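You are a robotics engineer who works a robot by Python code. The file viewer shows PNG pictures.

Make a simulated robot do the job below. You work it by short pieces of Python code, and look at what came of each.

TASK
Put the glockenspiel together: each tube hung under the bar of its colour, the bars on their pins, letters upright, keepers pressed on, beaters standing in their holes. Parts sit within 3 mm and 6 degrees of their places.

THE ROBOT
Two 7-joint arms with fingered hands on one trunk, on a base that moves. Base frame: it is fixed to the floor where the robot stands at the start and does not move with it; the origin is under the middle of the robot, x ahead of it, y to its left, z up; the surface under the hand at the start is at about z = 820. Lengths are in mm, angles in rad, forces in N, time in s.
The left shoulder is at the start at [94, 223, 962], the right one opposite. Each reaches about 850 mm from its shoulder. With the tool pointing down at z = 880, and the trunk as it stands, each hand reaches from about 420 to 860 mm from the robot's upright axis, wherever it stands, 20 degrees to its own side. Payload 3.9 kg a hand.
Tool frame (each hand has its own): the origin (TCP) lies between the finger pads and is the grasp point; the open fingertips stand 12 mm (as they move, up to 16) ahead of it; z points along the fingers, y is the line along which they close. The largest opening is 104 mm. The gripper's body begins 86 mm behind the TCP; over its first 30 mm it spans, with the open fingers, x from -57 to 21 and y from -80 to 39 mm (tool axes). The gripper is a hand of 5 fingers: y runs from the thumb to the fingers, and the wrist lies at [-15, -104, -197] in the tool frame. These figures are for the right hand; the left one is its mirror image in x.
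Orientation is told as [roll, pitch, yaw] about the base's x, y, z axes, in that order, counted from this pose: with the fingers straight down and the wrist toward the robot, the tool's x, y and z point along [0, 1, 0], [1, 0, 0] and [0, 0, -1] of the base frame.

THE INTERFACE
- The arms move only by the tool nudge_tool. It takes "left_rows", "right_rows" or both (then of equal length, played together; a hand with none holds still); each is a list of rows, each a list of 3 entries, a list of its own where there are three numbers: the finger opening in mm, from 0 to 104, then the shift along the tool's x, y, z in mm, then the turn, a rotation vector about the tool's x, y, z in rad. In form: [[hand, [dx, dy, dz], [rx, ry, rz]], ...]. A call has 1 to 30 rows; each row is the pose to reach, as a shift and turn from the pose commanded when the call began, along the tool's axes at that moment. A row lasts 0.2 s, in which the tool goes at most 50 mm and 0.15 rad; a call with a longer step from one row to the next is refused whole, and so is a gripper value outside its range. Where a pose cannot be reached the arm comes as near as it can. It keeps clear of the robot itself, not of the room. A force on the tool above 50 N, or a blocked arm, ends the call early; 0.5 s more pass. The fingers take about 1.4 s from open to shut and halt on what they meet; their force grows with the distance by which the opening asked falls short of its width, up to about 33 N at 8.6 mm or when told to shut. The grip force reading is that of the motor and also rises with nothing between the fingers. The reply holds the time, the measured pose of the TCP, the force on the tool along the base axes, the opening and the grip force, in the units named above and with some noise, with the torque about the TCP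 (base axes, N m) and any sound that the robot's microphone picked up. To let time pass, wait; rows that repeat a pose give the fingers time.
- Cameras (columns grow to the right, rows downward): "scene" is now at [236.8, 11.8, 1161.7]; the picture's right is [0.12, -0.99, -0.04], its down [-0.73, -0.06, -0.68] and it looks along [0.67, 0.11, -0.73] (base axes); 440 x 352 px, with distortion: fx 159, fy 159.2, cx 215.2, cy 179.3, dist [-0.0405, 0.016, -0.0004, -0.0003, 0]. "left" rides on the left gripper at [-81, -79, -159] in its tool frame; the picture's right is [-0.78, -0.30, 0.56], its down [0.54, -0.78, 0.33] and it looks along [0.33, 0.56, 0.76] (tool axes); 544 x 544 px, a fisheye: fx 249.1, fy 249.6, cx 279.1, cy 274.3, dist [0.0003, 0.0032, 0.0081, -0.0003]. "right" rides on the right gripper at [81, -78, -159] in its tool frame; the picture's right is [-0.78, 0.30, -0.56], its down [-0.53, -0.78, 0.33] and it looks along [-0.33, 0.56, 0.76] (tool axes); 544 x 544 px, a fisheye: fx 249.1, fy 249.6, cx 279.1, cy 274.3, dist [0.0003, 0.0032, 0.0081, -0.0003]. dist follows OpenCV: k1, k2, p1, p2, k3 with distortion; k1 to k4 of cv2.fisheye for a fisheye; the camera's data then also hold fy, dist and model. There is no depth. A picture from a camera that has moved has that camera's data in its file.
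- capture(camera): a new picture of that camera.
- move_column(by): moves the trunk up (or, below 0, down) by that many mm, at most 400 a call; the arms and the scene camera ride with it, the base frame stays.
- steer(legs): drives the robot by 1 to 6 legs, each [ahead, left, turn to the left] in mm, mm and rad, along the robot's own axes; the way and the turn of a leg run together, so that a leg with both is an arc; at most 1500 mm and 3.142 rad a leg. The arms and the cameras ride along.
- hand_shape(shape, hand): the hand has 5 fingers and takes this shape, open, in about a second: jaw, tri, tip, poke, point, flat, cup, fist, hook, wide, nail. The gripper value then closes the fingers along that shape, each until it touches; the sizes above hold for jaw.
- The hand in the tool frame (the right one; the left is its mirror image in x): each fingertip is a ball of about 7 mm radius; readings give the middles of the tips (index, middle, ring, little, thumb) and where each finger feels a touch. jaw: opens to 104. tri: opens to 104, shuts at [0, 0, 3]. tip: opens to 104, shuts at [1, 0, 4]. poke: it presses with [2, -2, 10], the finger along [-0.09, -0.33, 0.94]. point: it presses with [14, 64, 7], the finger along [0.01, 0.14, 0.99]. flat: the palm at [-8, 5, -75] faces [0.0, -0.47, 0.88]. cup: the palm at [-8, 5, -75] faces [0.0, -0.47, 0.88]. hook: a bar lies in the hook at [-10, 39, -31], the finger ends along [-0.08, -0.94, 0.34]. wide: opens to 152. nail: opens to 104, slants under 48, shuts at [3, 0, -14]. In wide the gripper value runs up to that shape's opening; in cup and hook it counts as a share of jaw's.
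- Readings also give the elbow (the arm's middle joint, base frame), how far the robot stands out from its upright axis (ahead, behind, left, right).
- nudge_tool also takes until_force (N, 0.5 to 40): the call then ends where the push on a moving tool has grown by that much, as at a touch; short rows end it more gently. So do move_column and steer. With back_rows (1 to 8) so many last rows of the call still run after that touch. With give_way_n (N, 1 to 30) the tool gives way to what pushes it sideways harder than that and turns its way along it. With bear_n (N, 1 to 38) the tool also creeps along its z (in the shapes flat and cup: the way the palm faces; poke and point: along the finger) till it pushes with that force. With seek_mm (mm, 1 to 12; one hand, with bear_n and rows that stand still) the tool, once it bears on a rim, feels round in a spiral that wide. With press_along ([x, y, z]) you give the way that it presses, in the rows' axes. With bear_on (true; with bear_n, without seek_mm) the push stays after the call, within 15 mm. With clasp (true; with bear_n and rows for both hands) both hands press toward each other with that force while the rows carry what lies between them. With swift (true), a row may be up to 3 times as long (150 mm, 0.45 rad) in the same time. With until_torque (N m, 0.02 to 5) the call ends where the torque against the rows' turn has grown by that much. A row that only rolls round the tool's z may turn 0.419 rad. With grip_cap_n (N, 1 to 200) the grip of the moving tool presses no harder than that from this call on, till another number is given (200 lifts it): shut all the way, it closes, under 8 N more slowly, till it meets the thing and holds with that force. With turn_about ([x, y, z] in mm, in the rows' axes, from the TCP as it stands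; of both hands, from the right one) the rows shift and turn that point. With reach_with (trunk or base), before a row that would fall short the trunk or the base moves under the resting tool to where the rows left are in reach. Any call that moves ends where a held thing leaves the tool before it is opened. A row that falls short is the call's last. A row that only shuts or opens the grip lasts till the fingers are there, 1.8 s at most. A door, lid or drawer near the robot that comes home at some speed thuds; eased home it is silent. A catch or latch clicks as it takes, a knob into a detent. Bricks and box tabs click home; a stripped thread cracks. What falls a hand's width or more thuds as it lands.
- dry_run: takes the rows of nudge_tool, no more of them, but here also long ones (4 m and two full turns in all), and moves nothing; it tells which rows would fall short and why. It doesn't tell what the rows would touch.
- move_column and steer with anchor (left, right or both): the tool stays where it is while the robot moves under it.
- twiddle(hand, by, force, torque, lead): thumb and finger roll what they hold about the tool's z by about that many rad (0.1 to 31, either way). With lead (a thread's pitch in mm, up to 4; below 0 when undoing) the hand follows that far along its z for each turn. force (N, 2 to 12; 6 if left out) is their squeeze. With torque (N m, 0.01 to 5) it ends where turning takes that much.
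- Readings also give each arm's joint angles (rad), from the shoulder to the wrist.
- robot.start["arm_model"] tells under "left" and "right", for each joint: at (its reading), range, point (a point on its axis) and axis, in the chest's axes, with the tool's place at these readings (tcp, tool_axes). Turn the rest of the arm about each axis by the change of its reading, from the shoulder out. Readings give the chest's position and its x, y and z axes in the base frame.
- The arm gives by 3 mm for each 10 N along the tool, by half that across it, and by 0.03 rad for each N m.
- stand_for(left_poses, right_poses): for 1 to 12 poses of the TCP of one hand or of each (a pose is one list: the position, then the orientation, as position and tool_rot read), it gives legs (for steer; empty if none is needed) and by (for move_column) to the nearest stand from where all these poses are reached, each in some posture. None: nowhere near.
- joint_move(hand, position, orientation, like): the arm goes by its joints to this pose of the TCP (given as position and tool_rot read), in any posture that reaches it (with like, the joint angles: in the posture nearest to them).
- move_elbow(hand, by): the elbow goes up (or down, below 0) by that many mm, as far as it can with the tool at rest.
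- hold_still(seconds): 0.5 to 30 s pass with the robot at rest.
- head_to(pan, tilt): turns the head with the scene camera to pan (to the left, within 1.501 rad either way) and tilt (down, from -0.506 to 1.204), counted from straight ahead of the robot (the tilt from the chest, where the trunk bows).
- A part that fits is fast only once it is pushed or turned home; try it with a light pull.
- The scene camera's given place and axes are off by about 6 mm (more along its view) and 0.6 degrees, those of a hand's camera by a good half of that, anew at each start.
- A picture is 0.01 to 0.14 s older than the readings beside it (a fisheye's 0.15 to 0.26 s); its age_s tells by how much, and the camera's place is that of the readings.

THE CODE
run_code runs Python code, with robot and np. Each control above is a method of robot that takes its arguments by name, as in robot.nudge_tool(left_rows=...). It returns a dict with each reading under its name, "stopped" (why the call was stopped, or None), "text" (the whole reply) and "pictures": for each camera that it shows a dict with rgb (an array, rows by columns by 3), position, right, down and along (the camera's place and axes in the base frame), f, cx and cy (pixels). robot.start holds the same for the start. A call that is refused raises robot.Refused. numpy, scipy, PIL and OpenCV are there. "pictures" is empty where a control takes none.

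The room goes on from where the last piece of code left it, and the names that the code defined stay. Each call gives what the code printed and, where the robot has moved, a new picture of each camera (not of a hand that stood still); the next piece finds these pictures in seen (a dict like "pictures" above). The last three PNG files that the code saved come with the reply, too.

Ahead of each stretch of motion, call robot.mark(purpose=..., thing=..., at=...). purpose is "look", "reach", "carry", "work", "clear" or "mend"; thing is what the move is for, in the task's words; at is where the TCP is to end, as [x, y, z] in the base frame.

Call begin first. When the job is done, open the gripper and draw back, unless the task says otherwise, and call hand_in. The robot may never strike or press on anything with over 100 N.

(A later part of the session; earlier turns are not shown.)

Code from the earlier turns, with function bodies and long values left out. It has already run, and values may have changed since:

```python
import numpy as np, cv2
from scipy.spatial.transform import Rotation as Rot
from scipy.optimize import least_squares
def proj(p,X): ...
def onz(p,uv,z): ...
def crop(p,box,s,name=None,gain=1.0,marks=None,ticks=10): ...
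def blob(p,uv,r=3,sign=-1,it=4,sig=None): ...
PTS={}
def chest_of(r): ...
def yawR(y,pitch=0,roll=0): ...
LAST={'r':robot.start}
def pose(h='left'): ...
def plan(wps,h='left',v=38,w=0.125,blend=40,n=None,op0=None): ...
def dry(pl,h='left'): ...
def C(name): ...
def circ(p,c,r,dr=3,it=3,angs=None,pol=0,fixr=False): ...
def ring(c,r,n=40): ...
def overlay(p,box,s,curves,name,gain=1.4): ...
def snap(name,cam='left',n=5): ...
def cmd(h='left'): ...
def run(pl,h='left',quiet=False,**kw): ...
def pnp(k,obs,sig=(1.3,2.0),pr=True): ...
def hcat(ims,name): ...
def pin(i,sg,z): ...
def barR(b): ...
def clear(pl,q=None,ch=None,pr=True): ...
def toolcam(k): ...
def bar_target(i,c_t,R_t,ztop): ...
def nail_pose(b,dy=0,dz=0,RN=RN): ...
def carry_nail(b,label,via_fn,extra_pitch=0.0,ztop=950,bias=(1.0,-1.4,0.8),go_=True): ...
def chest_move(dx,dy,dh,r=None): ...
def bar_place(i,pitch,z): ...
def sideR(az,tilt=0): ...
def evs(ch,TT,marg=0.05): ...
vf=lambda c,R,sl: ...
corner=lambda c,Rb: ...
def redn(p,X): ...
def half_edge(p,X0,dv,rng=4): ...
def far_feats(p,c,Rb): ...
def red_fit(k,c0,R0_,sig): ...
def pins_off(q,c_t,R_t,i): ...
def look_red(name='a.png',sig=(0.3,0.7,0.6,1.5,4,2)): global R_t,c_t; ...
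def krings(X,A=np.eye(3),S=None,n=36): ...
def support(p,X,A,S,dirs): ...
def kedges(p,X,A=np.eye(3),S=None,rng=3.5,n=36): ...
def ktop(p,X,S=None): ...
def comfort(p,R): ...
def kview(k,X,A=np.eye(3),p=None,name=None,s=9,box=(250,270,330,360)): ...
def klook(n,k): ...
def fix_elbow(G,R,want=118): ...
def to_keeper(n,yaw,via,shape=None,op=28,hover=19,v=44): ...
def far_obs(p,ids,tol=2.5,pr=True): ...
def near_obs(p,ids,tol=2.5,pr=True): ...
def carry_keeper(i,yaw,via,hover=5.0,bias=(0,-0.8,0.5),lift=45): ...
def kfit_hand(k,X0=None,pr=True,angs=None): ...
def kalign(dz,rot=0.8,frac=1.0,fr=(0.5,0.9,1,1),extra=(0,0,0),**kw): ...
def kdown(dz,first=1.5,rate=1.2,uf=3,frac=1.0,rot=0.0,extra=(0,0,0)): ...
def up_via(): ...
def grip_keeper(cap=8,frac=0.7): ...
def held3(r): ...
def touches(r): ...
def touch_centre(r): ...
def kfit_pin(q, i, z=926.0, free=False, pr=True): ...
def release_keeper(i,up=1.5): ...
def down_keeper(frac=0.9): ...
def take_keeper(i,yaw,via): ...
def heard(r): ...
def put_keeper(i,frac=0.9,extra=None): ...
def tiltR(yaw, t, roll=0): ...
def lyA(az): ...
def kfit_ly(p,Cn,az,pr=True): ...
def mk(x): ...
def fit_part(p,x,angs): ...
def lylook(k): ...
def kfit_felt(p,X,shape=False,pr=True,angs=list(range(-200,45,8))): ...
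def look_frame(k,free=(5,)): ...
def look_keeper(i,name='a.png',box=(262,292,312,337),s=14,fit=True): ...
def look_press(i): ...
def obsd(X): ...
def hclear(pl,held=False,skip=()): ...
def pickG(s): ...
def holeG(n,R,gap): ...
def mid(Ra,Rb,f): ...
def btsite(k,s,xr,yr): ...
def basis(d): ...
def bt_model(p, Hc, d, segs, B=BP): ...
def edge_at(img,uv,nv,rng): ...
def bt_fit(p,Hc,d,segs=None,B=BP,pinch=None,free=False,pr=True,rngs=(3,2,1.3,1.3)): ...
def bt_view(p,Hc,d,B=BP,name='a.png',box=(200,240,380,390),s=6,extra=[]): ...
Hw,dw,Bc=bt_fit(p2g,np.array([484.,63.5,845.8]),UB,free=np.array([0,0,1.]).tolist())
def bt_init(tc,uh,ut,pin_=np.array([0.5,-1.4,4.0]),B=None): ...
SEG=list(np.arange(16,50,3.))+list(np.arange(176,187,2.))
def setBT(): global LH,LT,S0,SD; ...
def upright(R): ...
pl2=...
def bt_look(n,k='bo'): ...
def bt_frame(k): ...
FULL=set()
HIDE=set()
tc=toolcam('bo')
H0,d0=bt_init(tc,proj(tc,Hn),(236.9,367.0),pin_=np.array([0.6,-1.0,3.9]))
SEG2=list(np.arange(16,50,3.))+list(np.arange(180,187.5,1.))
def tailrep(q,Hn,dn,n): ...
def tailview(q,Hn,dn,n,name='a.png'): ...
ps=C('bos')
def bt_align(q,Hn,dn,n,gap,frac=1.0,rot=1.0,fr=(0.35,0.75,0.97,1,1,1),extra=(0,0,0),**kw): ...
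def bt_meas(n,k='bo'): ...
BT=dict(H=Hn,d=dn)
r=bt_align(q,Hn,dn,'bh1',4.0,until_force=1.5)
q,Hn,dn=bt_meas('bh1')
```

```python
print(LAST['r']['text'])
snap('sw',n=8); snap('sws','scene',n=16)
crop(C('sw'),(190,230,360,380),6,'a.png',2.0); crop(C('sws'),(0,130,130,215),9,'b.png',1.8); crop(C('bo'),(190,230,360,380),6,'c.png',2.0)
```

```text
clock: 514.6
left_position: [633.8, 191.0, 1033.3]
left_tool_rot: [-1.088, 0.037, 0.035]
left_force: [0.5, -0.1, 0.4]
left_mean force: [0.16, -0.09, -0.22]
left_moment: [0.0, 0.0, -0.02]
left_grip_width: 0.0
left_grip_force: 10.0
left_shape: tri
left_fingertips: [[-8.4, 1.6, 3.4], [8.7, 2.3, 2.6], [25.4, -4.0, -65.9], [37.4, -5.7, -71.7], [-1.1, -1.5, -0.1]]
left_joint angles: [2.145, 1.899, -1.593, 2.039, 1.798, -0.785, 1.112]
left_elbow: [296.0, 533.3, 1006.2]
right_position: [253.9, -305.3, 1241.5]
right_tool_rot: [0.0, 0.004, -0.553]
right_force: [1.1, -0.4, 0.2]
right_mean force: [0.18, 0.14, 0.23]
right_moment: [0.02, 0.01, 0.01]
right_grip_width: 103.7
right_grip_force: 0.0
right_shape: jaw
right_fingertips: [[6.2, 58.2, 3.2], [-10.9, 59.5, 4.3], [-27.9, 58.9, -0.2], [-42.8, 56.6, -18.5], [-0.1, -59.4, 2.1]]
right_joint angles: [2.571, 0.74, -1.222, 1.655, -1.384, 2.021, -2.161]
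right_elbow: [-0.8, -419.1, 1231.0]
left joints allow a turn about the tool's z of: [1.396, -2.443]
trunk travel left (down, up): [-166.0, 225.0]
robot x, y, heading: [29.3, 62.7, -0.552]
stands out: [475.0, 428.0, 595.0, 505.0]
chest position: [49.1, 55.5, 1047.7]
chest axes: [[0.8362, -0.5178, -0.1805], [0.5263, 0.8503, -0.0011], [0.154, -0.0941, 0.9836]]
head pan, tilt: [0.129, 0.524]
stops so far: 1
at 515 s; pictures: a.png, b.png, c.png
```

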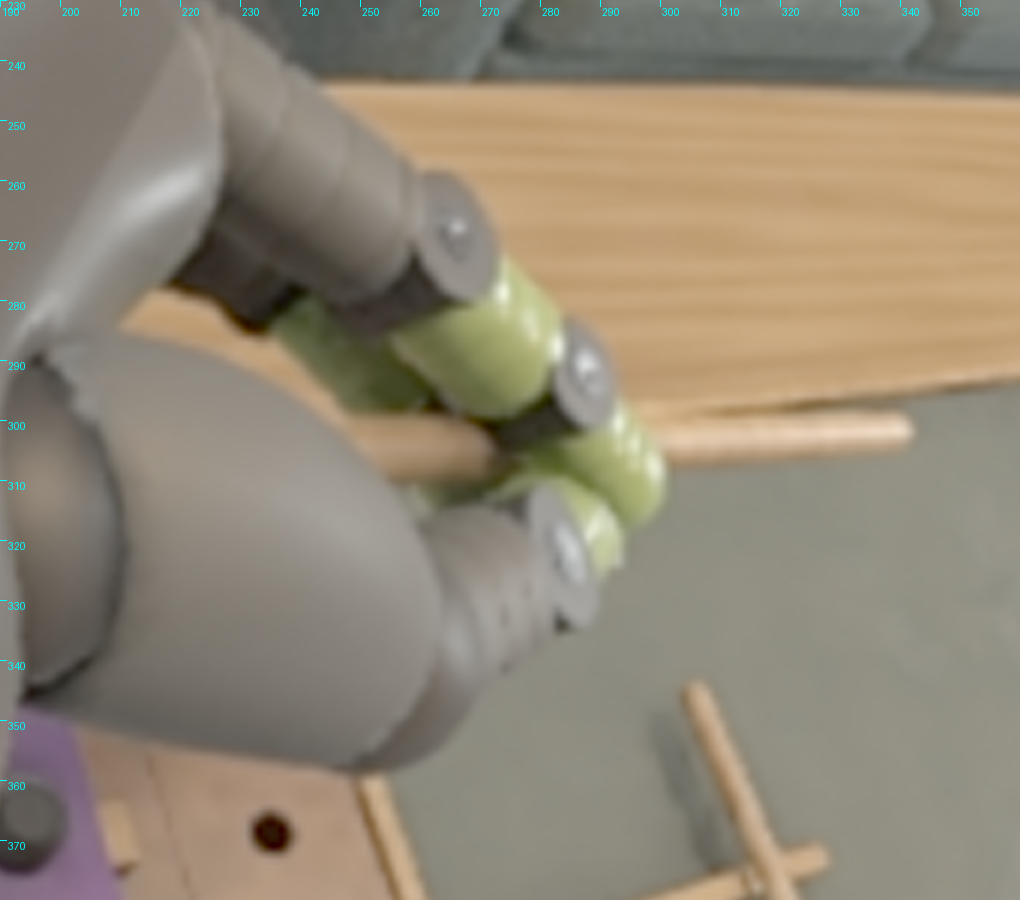

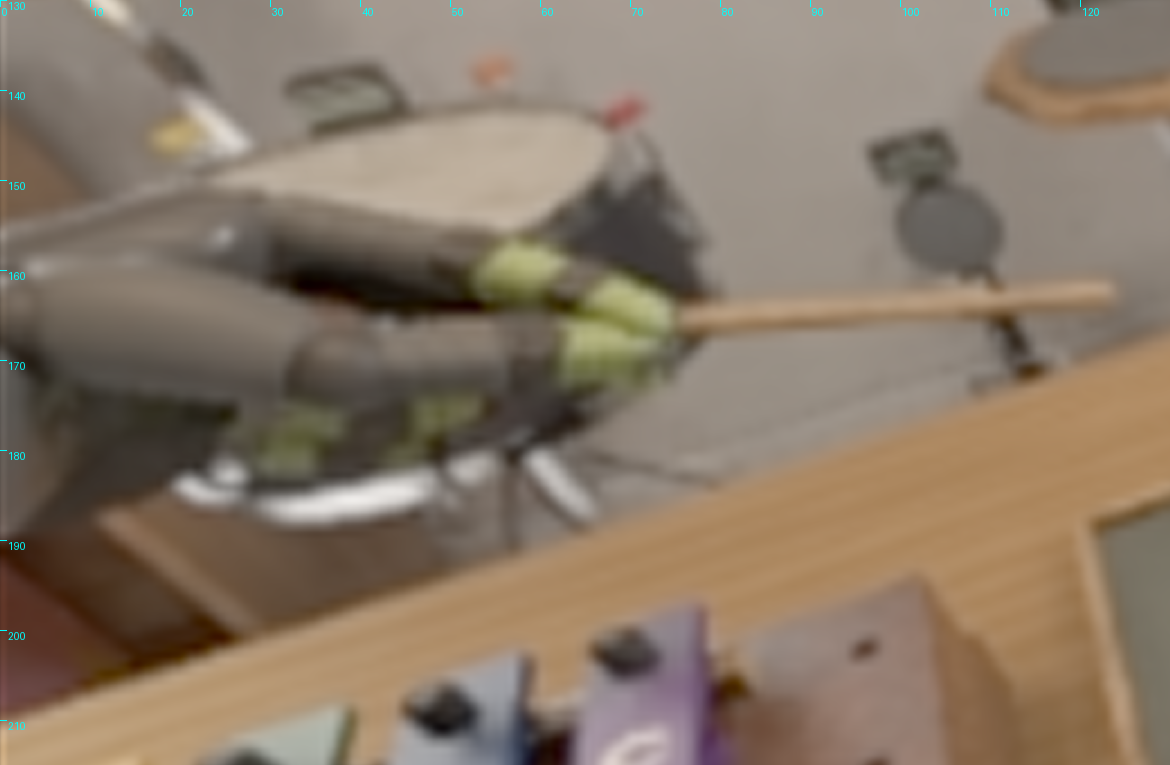

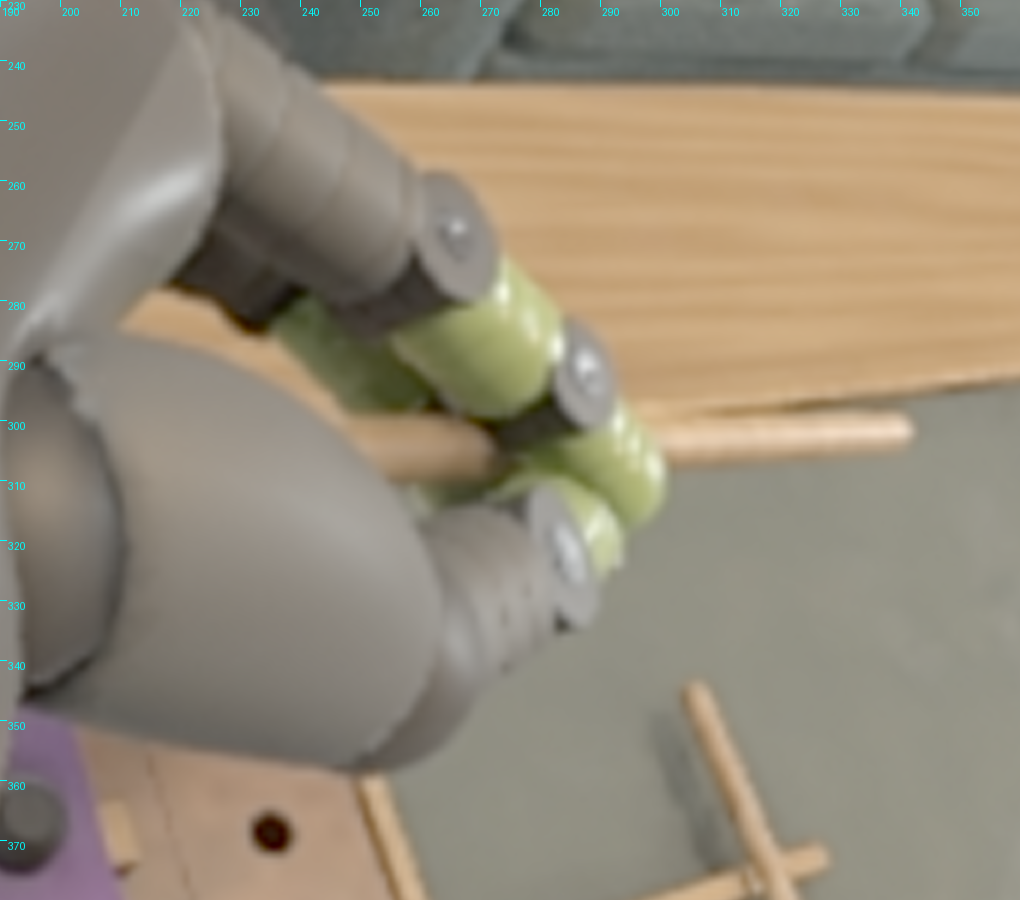

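```python
q=bt_frame('sw'); ps=C('sws')
# tie the scene camera to the two holes
off=np.mean([blob(ps,proj(ps,PTS[n]),2.5,it=8)-proj(ps,PTS[n]) for n in ('bh1','bh2')],0); print('scene off',off)
def centre_line(p,xs,y0,f,h=7):
    out=[]; g=p['rgb'].astype(np.float32)
    for x in xs:
        yy=np.arange(int(y0(x))-h,int(y0(x))+h+1); v=f(g[yy,x]); v=(v-np.median(np.r_[v[:2],v[-2:]])).clip(0); out.append((x,(yy*v).sum()/v.sum()))
    return np.array(out)
ls=centre_line(ps,[80,85,90,95,100,105,116,120],lambda x:165.5-(x-76)*0.063,lambda c:c[:,0]-c[:,2],4)-off; print(ls.round(2).tolist())
lh=np.array([(255,304.5),(265,304.8),(305,303.6),(320,302.8),(338,301.7)])
def ldist(p,T,d,uv):
    c=proj(p,T-np.outer(np.linspace(0,188,300),d)); return np.array([ (lambda j:np.cross(c[j+1]-c[j],u-c[j])/np.linalg.norm(c[j+1]-c[j]))(min(298,np.linalg.norm(c-u,axis=1).argmin())) for u in uv])
def f(x):
    T=x[:3]; d=np.array([x[3],-1,x[4]]); d/=np.linalg.norm(d)
    return np.r_[ldist(q,T,d,lh)/0.3,ldist(ps,T,d,ls)/0.15,(proj(q,T)-[339.8,301.6])/0.7,(proj(ps,T)-(np.array([123.3,162.5])-off))/0.5]
s=least_squares(f,[660,70,1035,0.1,0]); T=s.x[:3]; d=np.array([s.x[3],-1,s.x[4]]); d/=np.linalg.norm(d); print(T,d,s.fun.round(1))
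Hw=T-d*188.2; tt=lambda X:q['R'].T@(X-q['P']); print('head',Hw,'in tool',tt(Hw),'tail in tool',tt(T),'dir',q['R'].T@d)
for l in (40,50,60,70,80): print(l,tt(Hw+d*l))
overlay(q,(150,230,360,380),5,[bt_model(q,Hw,d,np.arange(12,189,4.),Bc)[0]],'a.png',2.0)
overlay(ps,(0,130,130,215),9,[bt_model(ps,Hw,d,np.arange(12,189,6.),Bc)[0]],'b.png',1.8)
```

```text
n4 [ 0.1 -0.1] ; n5 [-0.1  0. ] ; pnp sw 4 rms 0.06 true-read [0.55 0.7  0.24]
scene off [ 0.53 -0.29]
[[79.47, 165.53], [84.47, 165.16], [89.47, 164.8], [94.47, 164.53], [99.47, 164.27], [104.47, 163.99], [115.47, 163.06], [119.47, 162.81]]
[674.04  76.89 992.47] [ 0.24 -0.91 -0.34] [ 1.  -0.7 -0.9 -0.2  0.7  0.   0.2  0.4 -0.  -0.5 -0.9  0.4  0.2 -0.2  0.3  0.1 -0.3]
head [ 629.34  248.33 1055.96] in tool [  6.64  -3.78 -60.63] tail in tool [-18.8   36.99 121.33] dir [-0.14  0.22  0.97]
40 [  1.23   4.89 -21.96]
50 [ -0.12   7.05 -12.29]
60 [-1.47  9.22 -2.62]
70 [-2.82 11.38  7.05]
80 [-4.17 13.55 16.71]
at 515 s; pictures: a.png, b.png
```

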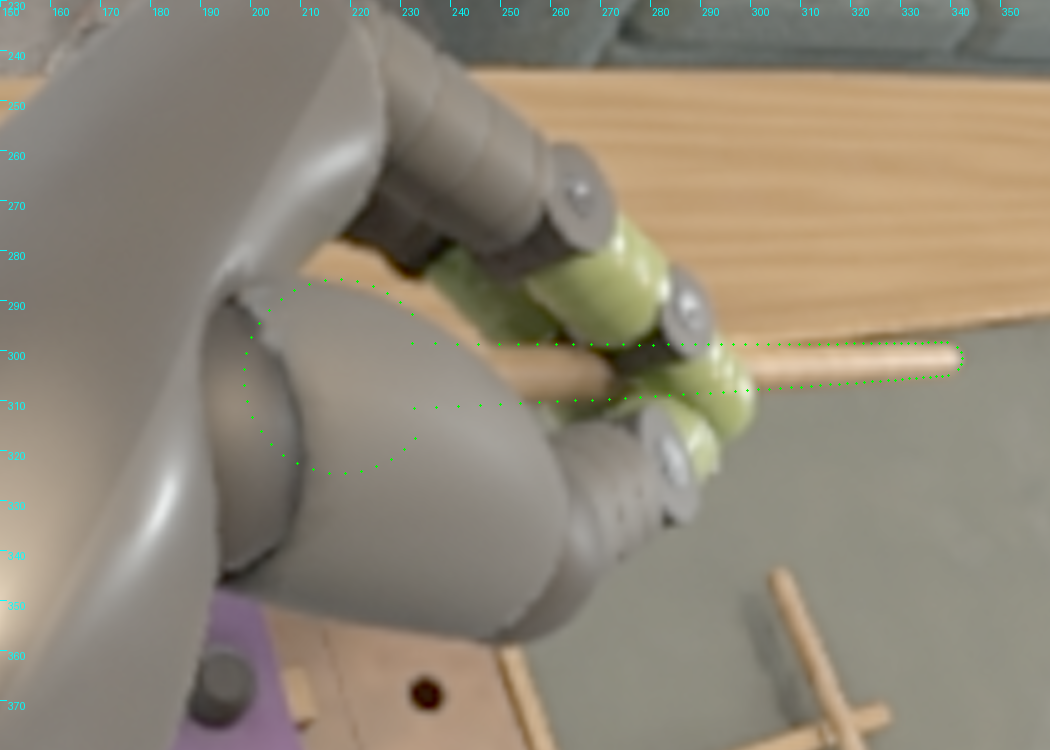

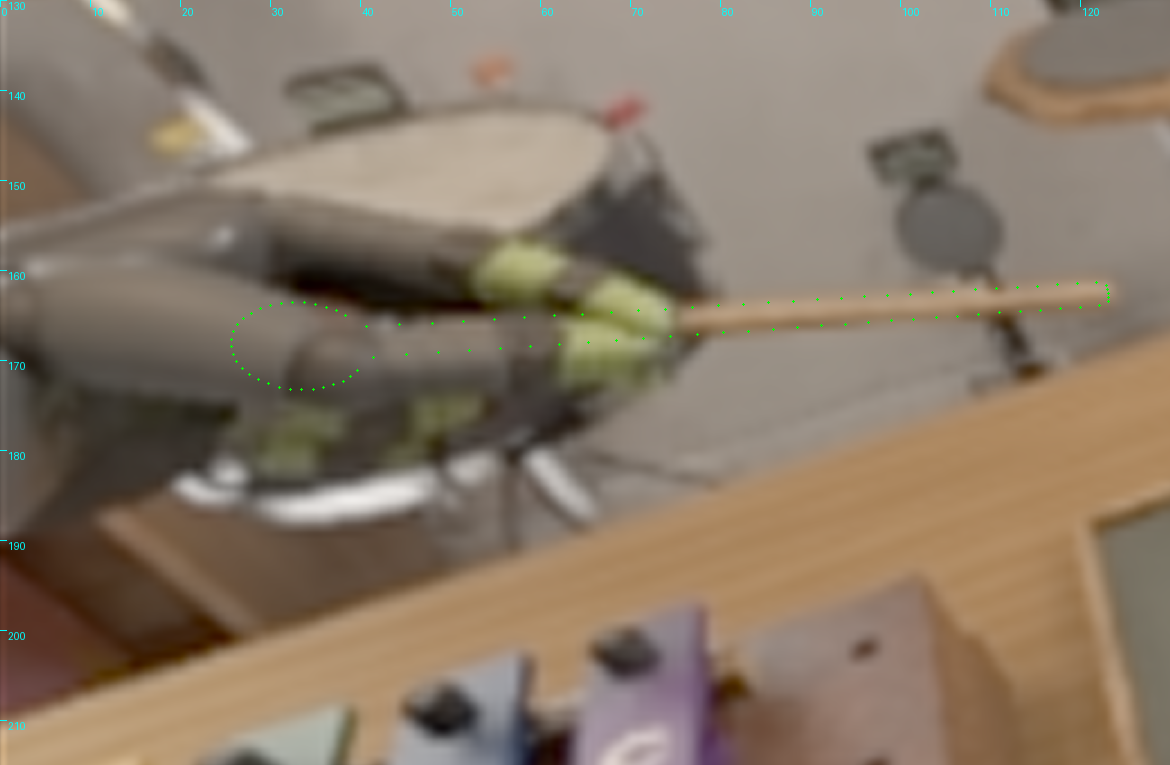

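```python
BT=dict(H=np.array([0,4.7,-21.]),d=np.array([-0.03,0.26,0.965])); BT['d']/=np.linalg.norm(BT['d']); SD=BT['d']; LH=20.; S0=BT['H']+SD*LH; LT=Bc['L']-LH
ch=chest_of(LAST['r'])
for y in (0,-20,-35,-50):
    R=upright(yawR(y)); print(y,[comfort(holeG(n,R,g),R) for n in ('bh1','bh2') for g in (15,-40)],comfort(np.array([640,30,1065.]),R),holeG('bh1',R,0))
RH=upright(yawR(-25)); c,R=cmd(); W=np.array([640,30,1068.])
pl=plan([(c+[3,-70,12],mid(R,RH,0.15),0),(W+[0,25,0],mid(R,RH,0.55),0),(W,RH,0)],blend=25,v=30,w=0.1)+[(W,RH,0)]*3
o=hclear(pl); print(len(pl),o[-1][0].round(2),o[-1][3][3].round()); dry(pl)
dn=np.array([-0.14,0.22,0.97]); print([(tuple((p+R_@(np.array([6.6,-3.8,-60.6])+dn*(188+38))).round().astype(int).tolist()),round(float(np.degrees(np.arcsin(-(R_@dn)[2]))))) for p,R_,o_ in pl])
```

```text
0 [' m0.01 c189', ' m0.11 c165', ' m0.01 c205', ' m0.04 c162']  m0.20 c214 [ 622.26  189.03 1073.93]
-20 [' m0.10 c184', ' m0.21 c160', ' m0.03 c180', ' m0.14 c157']  m0.30 c210 [ 623.07  192.41 1073.93]
-35 [' m0.15 c182', ' m0.26 c158', ' m0.09 c176', ' m0.20 c154']  m0.36 c206 [ 624.42  194.65 1073.93]
-50 [' m0.17 c180', ' m0.29 c157', ' m0.13 c174', ' m0.25 c152']  m0.40 c203 [ 626.3   196.47 1073.93]
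{'bars': (73, 'arm1.0', 3), 'keep': (68, 'h12', 0), 'blk': (105, 'arm1.0', 4), 'tray': (98, 'arm1.0', 0)} margin 0.28 ikerr 0.0 max dq 0.11
18 [ 2.27  0.83 -1.58  1.45  1.6  -1.72  0.71] [ 492.  312. 1159.]
dry: every row is in reach
left fingertips at the last pose, as now bent (base frame): [[637.0, 21.0, 1064.0], [645.0, 37.0, 1064.0], [661.0, 45.0, 1133.0], [666.0, 56.0, 1139.0], [637.0, 30.0, 1068.0]]
[((681, 31, 979), 21), ((678, 9, 974), 24), ((674, -17, 969), 28), ((669, -27, 961), 33), ((663, -33, 953), 38), ((659, -37, 947), 43), ((654, -41, 940), 48), ((650, -43, 935), 53), ((646, -39, 928), 59), ((643, -31, 921), 64), ((640, -22, 914), 69), ((637, -12, 909), 74), ((635, -2, 905), 79), ((634, 7, 903), 84), ((634, 11, 902), 86), ((634, 11, 902), 86), ((634, 11, 902), 86), ((634, 11, 902), 86)]
at 515 s; pictures: scene
```

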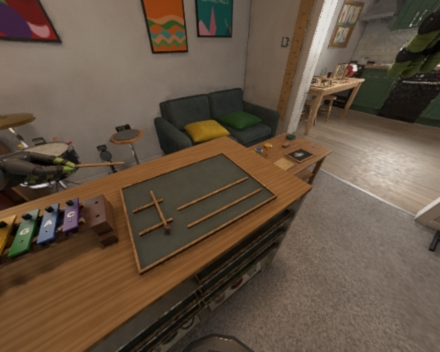

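```python
RH=upright(yawR(-40)); c,R=cmd(); W=np.array([640,45,1072.])
pl=plan([(c+[3,-65,12],mid(R,RH,0.15),0),(W+[0,22,0],mid(R,RH,0.55),0),(W,RH,0)],blend=25,v=30,w=0.1)+[(W,RH,0)]*4
o=hclear(pl); d=dry(pl)
if 'every row' in d['text']:
    robot.mark(purpose='mend',thing='beater',at=W.round().tolist()); r=run(pl); print(r['left_fingertips'])
    snap('hg',n=10); snap('hgs','scene',n=16); crop(C('hg'),(220,240,400,380),6,'a.png',2.0); crop(C('hgs'),(60,80,190,230),7,'b.png',1.8)
```

```text
{'bars': (73, 'arm1.0', 3), 'keep': (68, 'h12', 0), 'blk': (105, 'arm1.0', 4), 'tray': (98, 'arm1.0', 0)} margin 0.32 ikerr 0.0 max dq 0.11
dry: every row is in reach
left fingertips at the last pose, as now bent (base frame): [[634.0, 37.0, 1068.0], [647.0, 50.0, 1068.0], [664.0, 53.0, 1137.0], [671.0, 63.0, 1143.0], [637.0, 45.0, 1072.0]]
t 519.5 p [640.1, 44.2, 1070.6] rpy [1.9, 15.0, -40.1] F [-0.2, -0.3, -0.7] M [-0.02, -0.04, -0.01] w 0.0 gf 10.0 elb [489.9, 328.4, 1152.9] 
    ['left_mean force: [-0.13, -0.13, -0.2]', 'left_touch: [[-2.8, 8.0, -10.1], -, -, -, -]', 'stops so far: 1']
[[-8.1, 2.0, 2.6], [10.4, 2.0, 2.4], [25.4, -4.0, -65.9], [37.4, -5.7, -71.7], [-0.8, -0.9, 1.0]]
at 519 s; pictures: scene, left, a.png, b.png
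```

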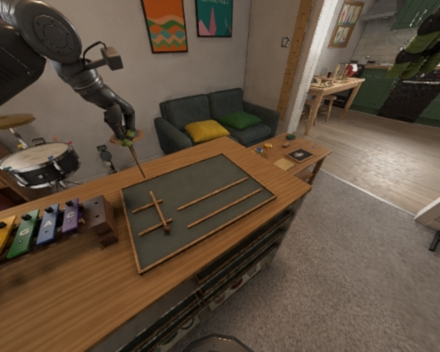

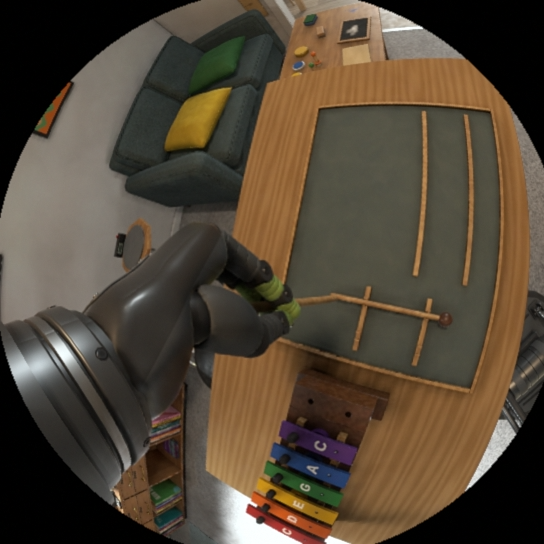

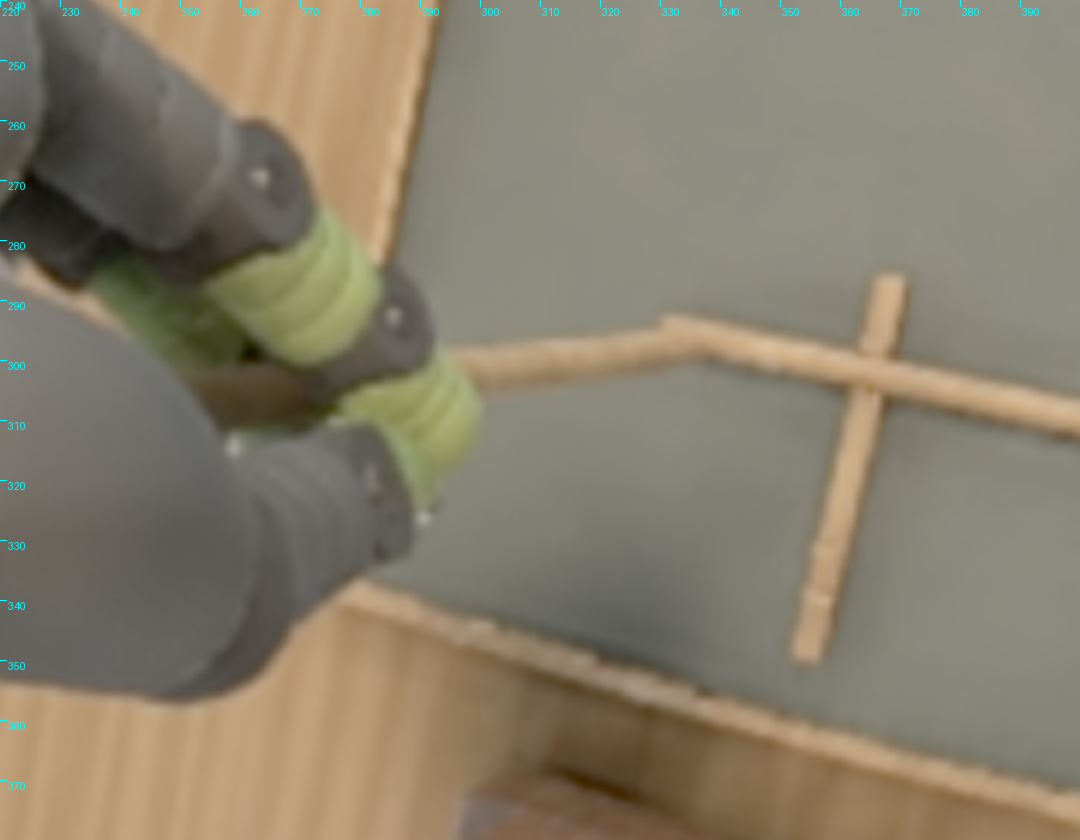

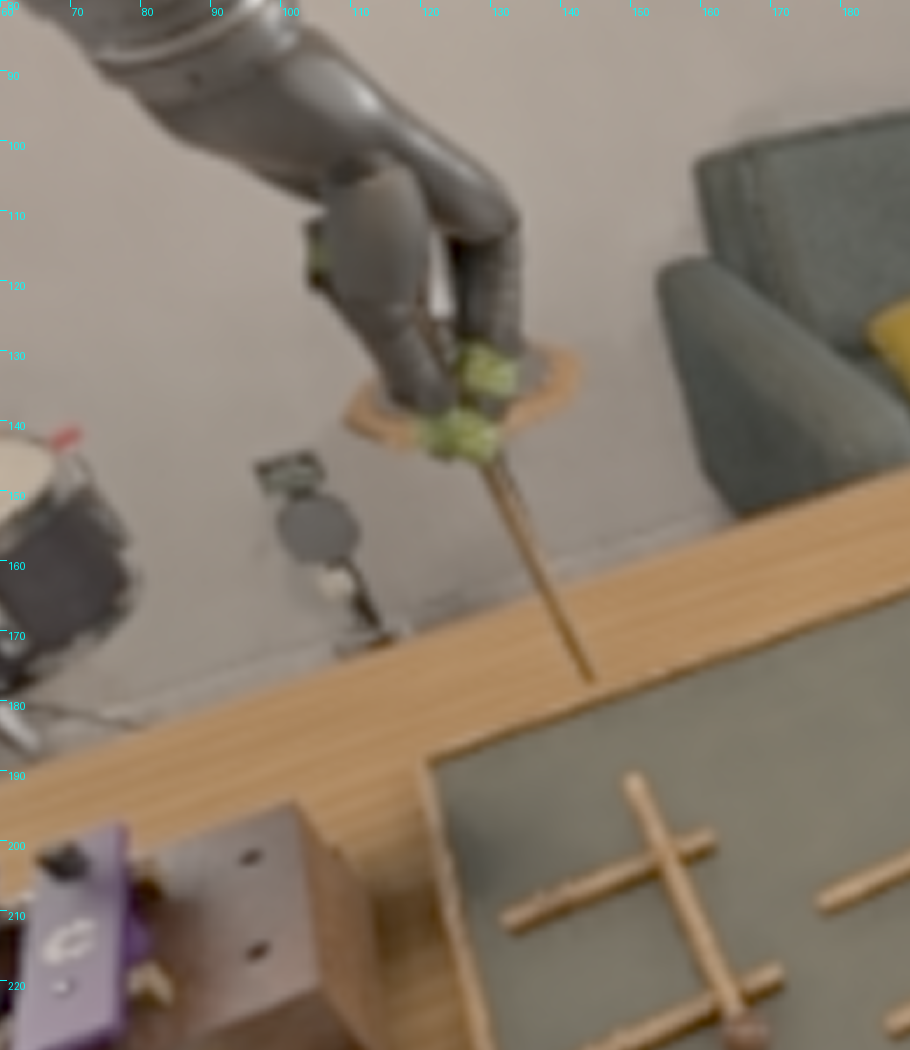

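```python
def frame_q(k):
    p=C(k); ob=[]
    for n in ['bh1','bh2']:
        if n in FULL or n in HIDE: continue
        uv=proj(p,PTS[n]); rr=4.65*p['f']/np.linalg.norm(PTS[n]-p['position']); u2=blob(p,uv,rr*1.7+1,it=10); u2=blob(p,u2,rr*1.4,it=6)
        if np.linalg.norm(u2-uv)<5: ob.append((PTS[n],u2,0.2))
    q=pnp(k,ob+near_obs(p,range(6),3,False),sig=(1.5,3.0),pr=False); return pnp(k,ob+near_obs(q,range(6),1.3,False),sig=(1.5,3.0))
def scene_q(k):
    ps=dict(C(k)); o=[blob(ps,proj(ps,PTS[n]),2.5,it=8)-proj(ps,PTS[n]) for n in ('bh1','bh2') if n not in FULL and n not in HIDE]; off=np.mean(o,0); print('scene off',np.round(o,2).tolist()); ps['cx']+=off[0]; ps['cy']+=off[1]; return ps
def side_pts(p,T,d,ls,rs=3.75,rng=2.0):
    img=cv2.GaussianBlur(np.sqrt(p['rgb'].astype(np.float32).clip(1))*12,(0,0),0.4); out=[]
    for l in ls:
        X=T-d*l; n=np.cross(d,X-p['position']); n/=np.linalg.norm(n); c=proj(p,X); e=[]
        for s in (1,-1):
            u=proj(p,X+s*n*rs); nv=(u-c)/np.linalg.norm(u-c); t,g=edge_at(img,u,nv,rng); e.append((u+t*nv,g))
        if min(e[0][1],e[1][1])>0.35: out.append(((e[0][0]+e[1][0])/2,np.linalg.norm(e[0][0]-e[1][0])/np.linalg.norm(proj(p,X+n)-c)))
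    return np.array([o[0] for o in out]),np.array([o[1] for o in out])
def ldist(p,T,d,uv):
    c=proj(p,T-np.outer(np.linspace(-20,200,440),d)); j=np.minimum(438,np.linalg.norm(c[None]-uv[:,None],axis=2).argmin(1)); e=c[j+1]-c[j]; w=uv-c[j]
    return (e[:,0]*w[:,1]-e[:,1]*w[:,0])/np.linalg.norm(e,axis=1)
def tri_line(q,ps,T,d,lh,ls,th=None,ts=None,prior=None):
    def mk(x): d=np.array([x[3],x[4],-1]); return x[:3],d/np.linalg.norm(d)
    def f(x):
        T,d=mk(x); r=[ldist(q,T,d,lh)/0.3,ldist(ps,T,d,ls)/0.25]
        if th is not None: r.append((proj(q,T)-th[0])/th[1])
        if ts is not None: r.append((proj(ps,T)-ts[0])/ts[1])
        if prior is not None: v=prior[0]-T; r.append((v-d*(v@d))/prior[1])
        return np.concatenate(r)
    s=least_squares(f,np.r_[T,-d[:2]/d[2]],loss='soft_l1'); T,d=mk(s.x); print('tail',T,'lean',np.degrees(-d[:2]),'med res',np.median(np.abs(s.fun)).round(2)); return T,d
q=frame_q('hg'); ps=scene_q('hgs'); tt=lambda X:q['R'].T@(X-q['P'])
T,d=tri_line(q,ps,np.array([650,30,950.]),np.array([0,0,-1.]),np.array([(258,305.3),(268,304.6),(303,301.1),(315,299.5),(326,298)]),np.array([(130.5,148.6),(135,157.8),(140,168.3),(144,176.5)]),ts=(np.array([144.3,177.0]),0.5))
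print('tail in tool',tt(T),'dir',q['R'].T@d,'head',tt(T-d*188.2),[tt(T-d*l).round(1).tolist() for l in (120,130)],proj(q,T))
hcat([overlay(q,(240,270,360,330),7,[bt_model(q,T-d*188.2,d,np.arange(12,189,4.),Bc)[0]],'a.png',2.0),overlay(ps,(110,125,160,185),7,[bt_model(ps,T-d*188.2,d,np.arange(12,189,8.),Bc)[0]],'b.png',1.8)],'a.png')
```

```text
pnp hg 5 rms 0.18 true-read [ 0.12 -0.12  0.72]
scene off [[0.57, -0.33], [0.45, -0.33]]
tail [655.94  32.84 932.03] lean [0.47 3.38] med res 0.1
tail in tool [ -3.02  54.58 129.56] dir [-0.08  0.29  0.95] head [ 12.76   0.3  -49.95] [[7.0, 20.0, 15.1], [7.9, 17.1, 5.6]] [326.08 298.19]
at 519 s; pictures: b.png, a.png
```

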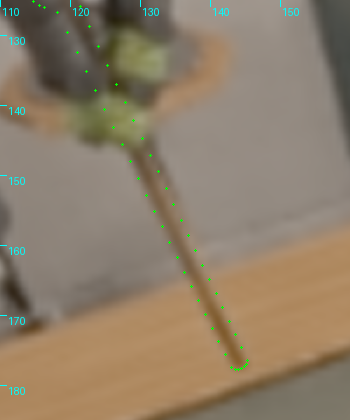

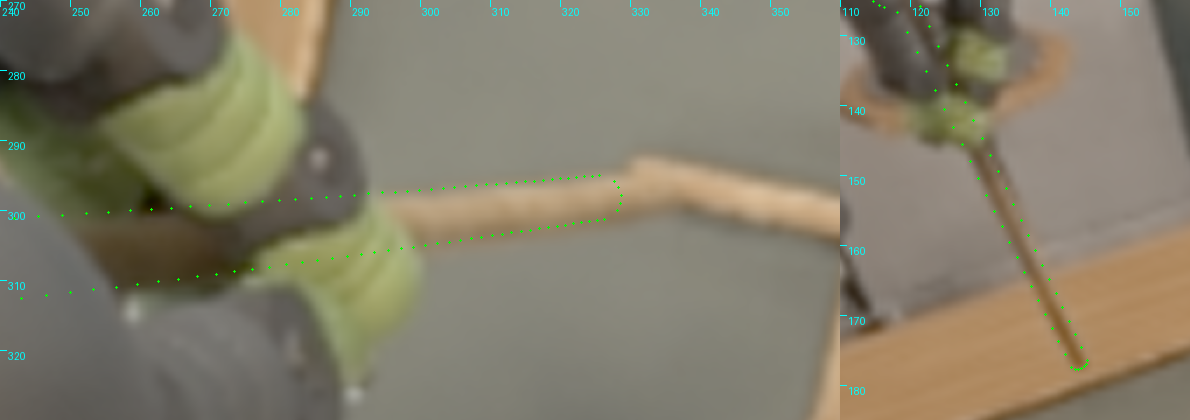

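```python
SL=np.array([0.8,8.6,-8.0]); pr_=(q['P']+q['R']@SL,1.0)
lh=np.array([(258,305.3),(268,304.6),(303,301.1),(315,299.5),(326,298)]); ls=np.array([(130.5,148.6),(135,157.8),(140,168.3),(144,176.5)])
T,d=tri_line(q,ps,T,d,lh,ls,ts=(np.array([144.3,177.0]),0.5),prior=pr_); print('tail in tool',tt(T),'dir',q['R'].T@d,'head',tt(T-d*188.2),proj(q,T))
T,d=tri_line(q,ps,T,d,lh,ls,ts=(np.array([144.3,177.0]),0.5),th=(np.array([336,297.]),1.5),prior=pr_); print('tail in tool',tt(T),'dir',q['R'].T@d,'head',tt(T-d*188.2),proj(q,T))
crop(q,(300,280,360,315),18,'a.png',1.3)
BT=dict(H=tt(T-d*188.2),d=q['R'].T@d); SD=BT['d']; LH=55.; S0=BT['H']+SD*LH; LT=Bc['L']-LH
ch=chest_of(LAST['r'])
for y in (-40,-55,-70,-85):
    R=upright(yawR(y)); v=-R@np.array([-81,-79,-159.])+R@(S0+SD*LT); print(y,[comfort(holeG(n,R,g),R) for n in ('bh1',) for g in (15,-40)],holeG('bh1',R,0),'cam az',np.degrees(np.arctan2(v[1],v[0])).round(),np.degrees(np.arctan2(np.hypot(*v[:2]),-v[2])).round())
```

```text
tail [658.11  33.77 930.39] lean [-3.44  1.55] med res 0.57
tail in tool [ -0.95  56.04 130.95] dir [-0.02  0.32  0.95] head [  1.92  -4.01 -47.39] [324.75 298.35]
tail [655.94  32.92 931.32] lean [-2.58  1.92] med res 0.73
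tail in tool [ -2.99  54.72 130.26] dir [-0.03  0.31  0.95] head [  2.65  -3.99 -48.46] [326.23 298.26]
-40 [' m0.17 c172', ' m0.29 c152'] [ 622.82  194.8  1045.64] cam az 27.0 17.0
-55 [' m0.19 c172', ' m0.31 c151'] [ 624.79  197.03 1045.64] cam az 12.0 17.0
-70 [' m0.18 c172', ' m0.31 c151'] [ 627.27  198.67 1045.64] cam az -3.0 17.0
-85 [' m0.15 c173', ' m0.28 c152'] [ 630.1   199.61 1045.64] cam az -18.0 17.0
at 519 s; pictures: a.png
```

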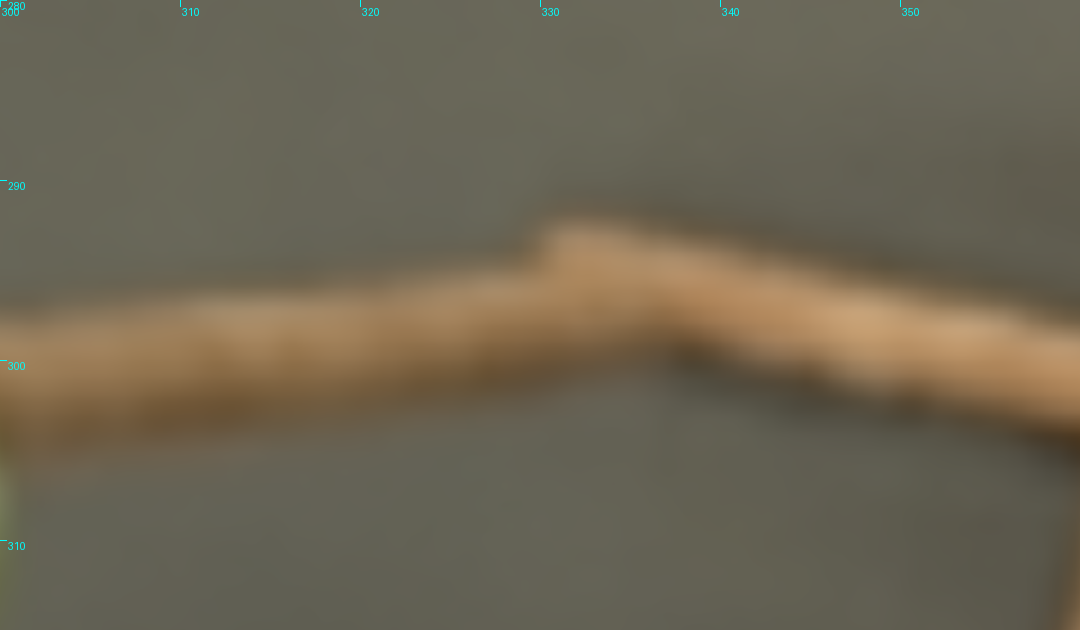

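```python
T,d=tri_line(q,ps,T,d,lh,ls[:1],ts=(np.array([144.3,177.0]),0.6),th=(np.array([335.5,297.]),0.1),prior=pr_); print('tail in tool',tt(T),'dir',q['R'].T@d,'head',tt(T-d*188.2),proj(q,T),proj(ps,T))
BT=dict(H=tt(T-d*188.2),d=q['R'].T@d); SD=BT['d']; LH=55.; S0=BT['H']+SD*LH; LT=Bc['L']-LH
c,R=cmd(); RH=upright(R); F=holeG('bh1',RH,18); print(F)
pl=plan([((c+F)/2*[1,1,0]+[0,0,max(c[2],F[2]+8)],mid(R,RH,0.6),0),(F,RH,0)],blend=25,v=26,w=0.08)+[(F,RH,0)]*4
hclear(pl+[(F-[0,0,60],RH,0)],held=False); cl,e,_=clear(pl+[(F-[0,0,60],RH,0)]); dr=dry(pl+[(F-[0,0,60],RH,0)])
def hang_look(k,n):
    snap(k,n=12); snap(k+'s','scene',n=24); q=frame_q(k); ps=scene_q(k+'s'); T=q['P']+q['R']@(BT['H']+BT['d']*Bc['L']); d=q['R']@BT['d']
    u=proj(q,T).round().astype(int); v=proj(ps,T).round().astype(int); M=lambda p:[bt_model(p,T-d*188.2,d,np.arange(100,189,8.),dict(Bc,rs=3.75))[0][30:],ring(PTS[n],4.65,12)]
    hcat([overlay(q,(u[0]-40,u[1]-20,u[0]+20,u[1]+20),14,M(q),'a.png',1.5),crop(q,(u[0]-20,u[1]-20,u[0]+20,u[1]+20),14,None,1.5)],'a.png')
    hcat([overlay(ps,(v[0]-18,v[1]-22,v[0]+10,v[1]+12),20,M(ps),'b.png',1.3),crop(ps,(v[0]-18,v[1]-22,v[0]+10,v[1]+12),20,None,1.3)],'b.png'); return q,ps,T,d
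if cl>105 and 'every row' in dr['text']:
    robot.mark(purpose='carry',thing='beater',at=(F-[0,0,45]).round().tolist()); r=run(pl); print(r['left_fingertips'])
    q,ps,T,d=hang_look('hv','bh1')
```

```text
tail [642.01  26.67 940.71] lean [2.93 4.58] med res 0.19
tail in tool [-16.47  45.88 122.43] dir [-0.13  0.27  0.95] head [  7.55  -4.75 -57.23] [335.5  297.01] [145.86 176.9 ]
[ 623.71  195.27 1054.1 ]
{'bars': (62, 'h1', 12), 'keep': (52, 'h2', 12), 'blk': (74, 'h0', 12), 'tray': (140, 'h0', 12)} margin 0.20 ikerr 0.0 max dq 0.13
elbow clearance (148, array([ 434.,  449., 1085.]), array([624., 195., 994.])) min z 1085 ik err 0.0 end q [2.25, 1.34, -1.59, 1.82, 1.56, -1.68, 0.29] [ 434.  449. 1085.]
dry: every row is in reach
left fingertips at the last pose, as now bent (base frame): [[620.0, 189.0, 989.0], [632.0, 202.0, 993.0], [645.0, 198.0, 1061.0], [652.0, 207.0, 1068.0], [622.0, 195.0, 993.0]]
t 521.9 p [623.9, 194.6, 1052.6] rpy [7.6, 15.8, -38.6] F [0.3, 0.4, 0.0] M [-0.03, 0.0, 0.02] w 0.0 gf 10.1 elb [445.0, 431.0, 1107.5] 
    ['left_mean force: [-0.27, 0.39, -0.41]', 'left_touch: [[-2.7, 8.3, -9.7], -, -, -, -]', 'stops so far: 1']
[[-8.1, 2.0, 2.6], [10.4, 2.0, 2.4], [25.4, -4.0, -65.9], [37.4, -5.7, -71.7], [-0.8, -0.9, 1.0]]
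pnp hv 6 rms 0.21 true-read [-0.54  1.91  0.29]
scene off [[0.6, -0.35], [0.47, -0.31]]
at 522 s; pictures: scene, left, a.png, b.png
```

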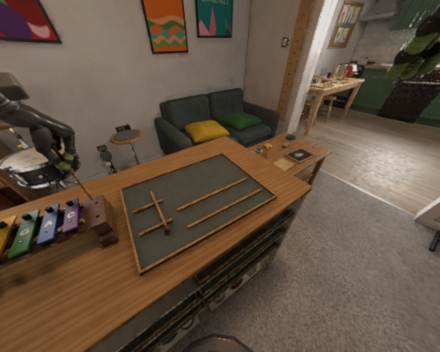

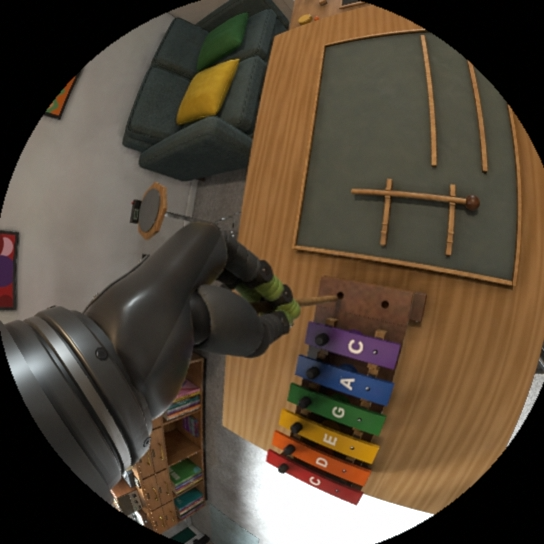

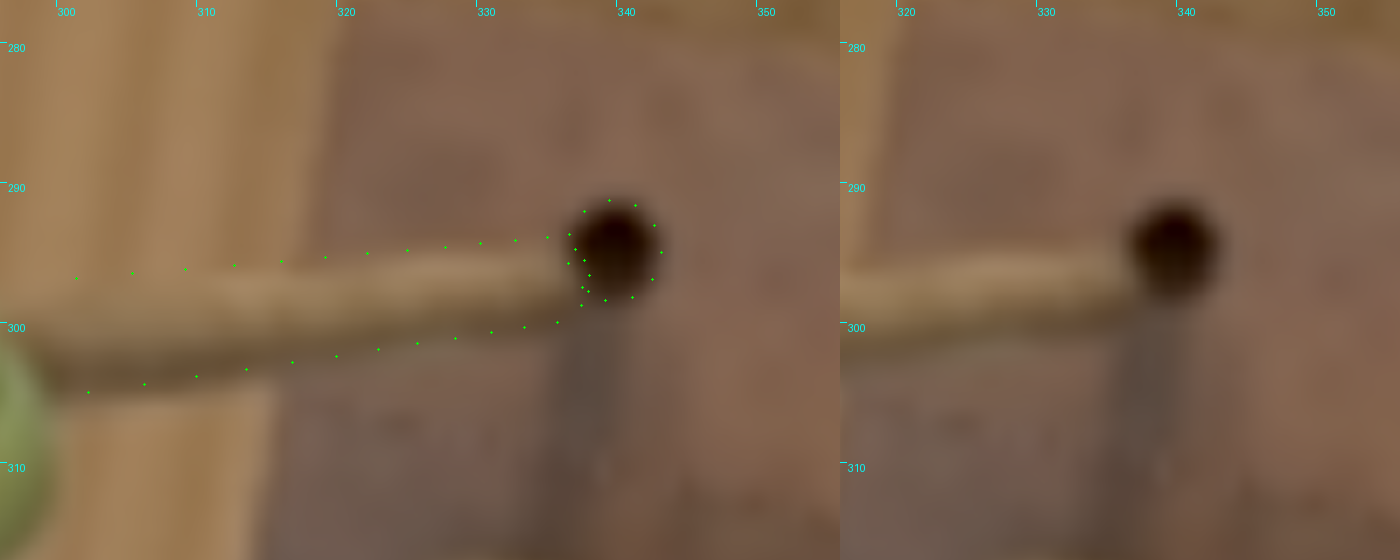

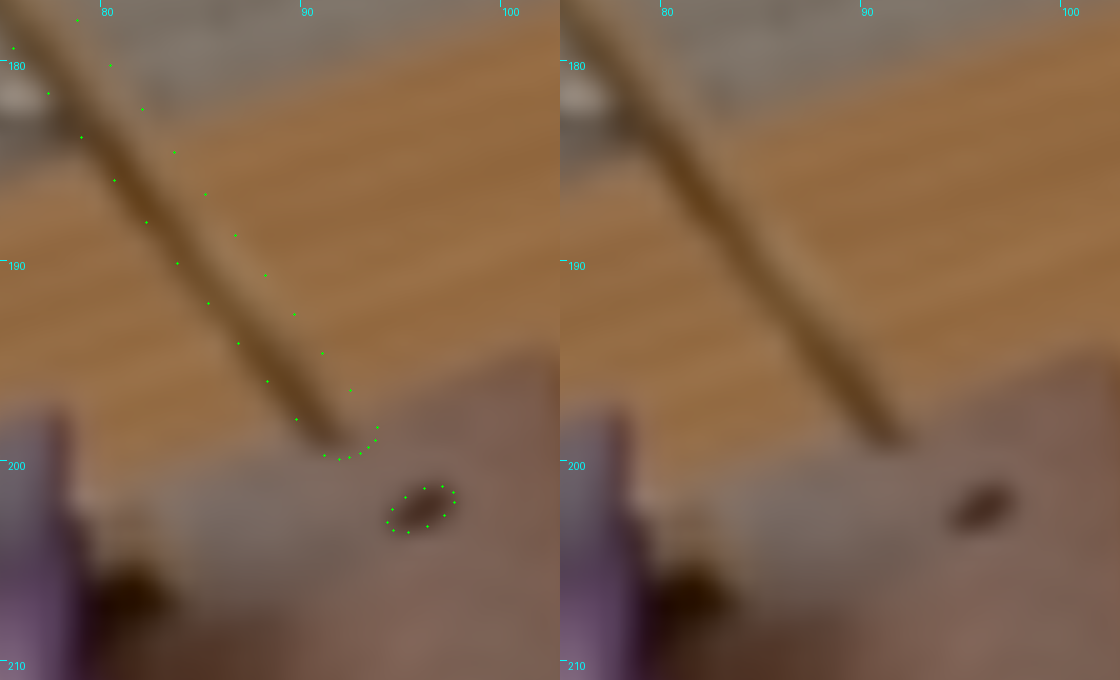

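```python
def set_tail(q,u,dz=0):
    T=q['P']+q['R']@(BT['H']+BT['d']*Bc['L']); T2=onz(q,np.array(u,float),T[2]+dz); Tt=q['R'].T@(T2-q['P']); dd=Tt-SL; dd/=np.linalg.norm(dd); BT.update(d=dd,H=Tt-dd*Bc['L']); return T2
# the hole is cut a little by the stick: take its centre from the free part of its rim
cc,rr,e=circ(q,PTS['bh1'],4.65,dr=2,pol=1,angs=list(range(150,380,8)),fixr=True); print('hole seen at',cc-PTS['bh1'],e)
T=set_tail(q,(335.0,297.1),0.3); print('hole-tail',PTS['bh1']-T,'lean',np.degrees(-(q['R']@BT['d'])[:2]))
# dark keepers as extra landmarks, tied to this picture
LM=[]
for i in (5,4,3):
    X=pin(i,1,934); u=blob(q,proj(q,X),9,it=8); LM.append(onz(q,u,934)); print(i,LM[-1]-X)
def frame_q2(k):
    q=frame_q(k); ob=[(X,blob(q,proj(q,X),9,it=8),0.2) for X in LM]+near_obs(q,range(6),1.3,False)
    for n in ['bh1','bh2']:
        if n not in FULL and n not in HIDE: rr=4.65*q['f']/np.linalg.norm(PTS[n]-q['position']); ob.append((PTS[n],blob(q,proj(q,PTS[n]),rr*1.4,it=8),0.15))
    return pnp(k,ob,sig=(1.5,3.0))
r=bt_align(q,BT['H'],BT['d'],'bh1',4.0,rot=0,frac=0.9,fr=(0.25,0.6,0.88,1,1,1,1),until_force=1.5)
HIDE={'bh1'}
def hang_look(k,n):
    snap(k,n=12); snap(k+'s','scene',n=24); q=frame_q2(k); ps=scene_q(k+'s'); T=q['P']+q['R']@(BT['H']+BT['d']*Bc['L']); d=q['R']@BT['d']
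    u=proj(q,T).round().astype(int); v=proj(ps,T).round().astype(int); M=lambda p:[bt_model(p,T-d*188.2,d,np.arange(100,189,8.),dict(Bc,rs=3.75))[0][30:],ring(PTS[n],4.65,12)]
    hcat([overlay(q,(u[0]-22,u[1]-12,u[0]+12,u[1]+12),24,M(q),'a.png',1.5),crop(q,(u[0]-12,u[1]-12,u[0]+12,u[1]+12),24,None,1.5)],'a.png')
    hcat([overlay(ps,(v[0]-18,v[1]-22,v[0]+10,v[1]+12),20,M(ps),'b.png',1.3),crop(ps,(v[0]-18,v[1]-22,v[0]+10,v[1]+12),20,None,1.3)],'b.png'); print('hole-tail',PTS[n]-T,'lean',np.degrees(-d[:2]),'true-cmd',q['P']-cmd()[0],proj(q,T),proj(q,PTS[n])); return q,ps,T,d
q,ps,T,d=hang_look('hv2','bh1')
```

```text
hole seen at [-0.09  0.57  0.  ] 0.17741161035973896
hole-tail [  0.23  -2.04 -17.04] lean [-0.27 -0.28]
5 [-2.86 -1.9   0.  ]
4 [-3.04 -2.27  0.  ]
3 [-2.78 -2.5   0.  ]
t 523.5 p [623.8, 193.0, 1040.1] rpy [7.6, 15.8, -38.6] F [0.0, -0.5, -0.4] M [-0.02, -0.04, -0.01] w 0.0 gf 9.9 elb [444.6, 433.7, 1101.8] 
    ['left_mean force: [0.28, -0.07, -0.23]', 'left_touch: [[-3.0, 7.6, -10.1], -, -, -, -]', 'stops so far: 1']
pnp hv2 7 rms 0.21 true-read [ 0.43  1.44 -0.11]
pnp hv2 10 rms 0.29 true-read [0.36 1.3  0.29]
scene off [[0.48, -0.33]]
hole-tail [-0.89  0.31 -4.57] lean [-0.4  -0.22] true-cmd [ 0.24  0.87 -0.67] [335.  297.1] [336.83 297.4 ]
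at 524 s; pictures: scene, left, a.png, b.png
```

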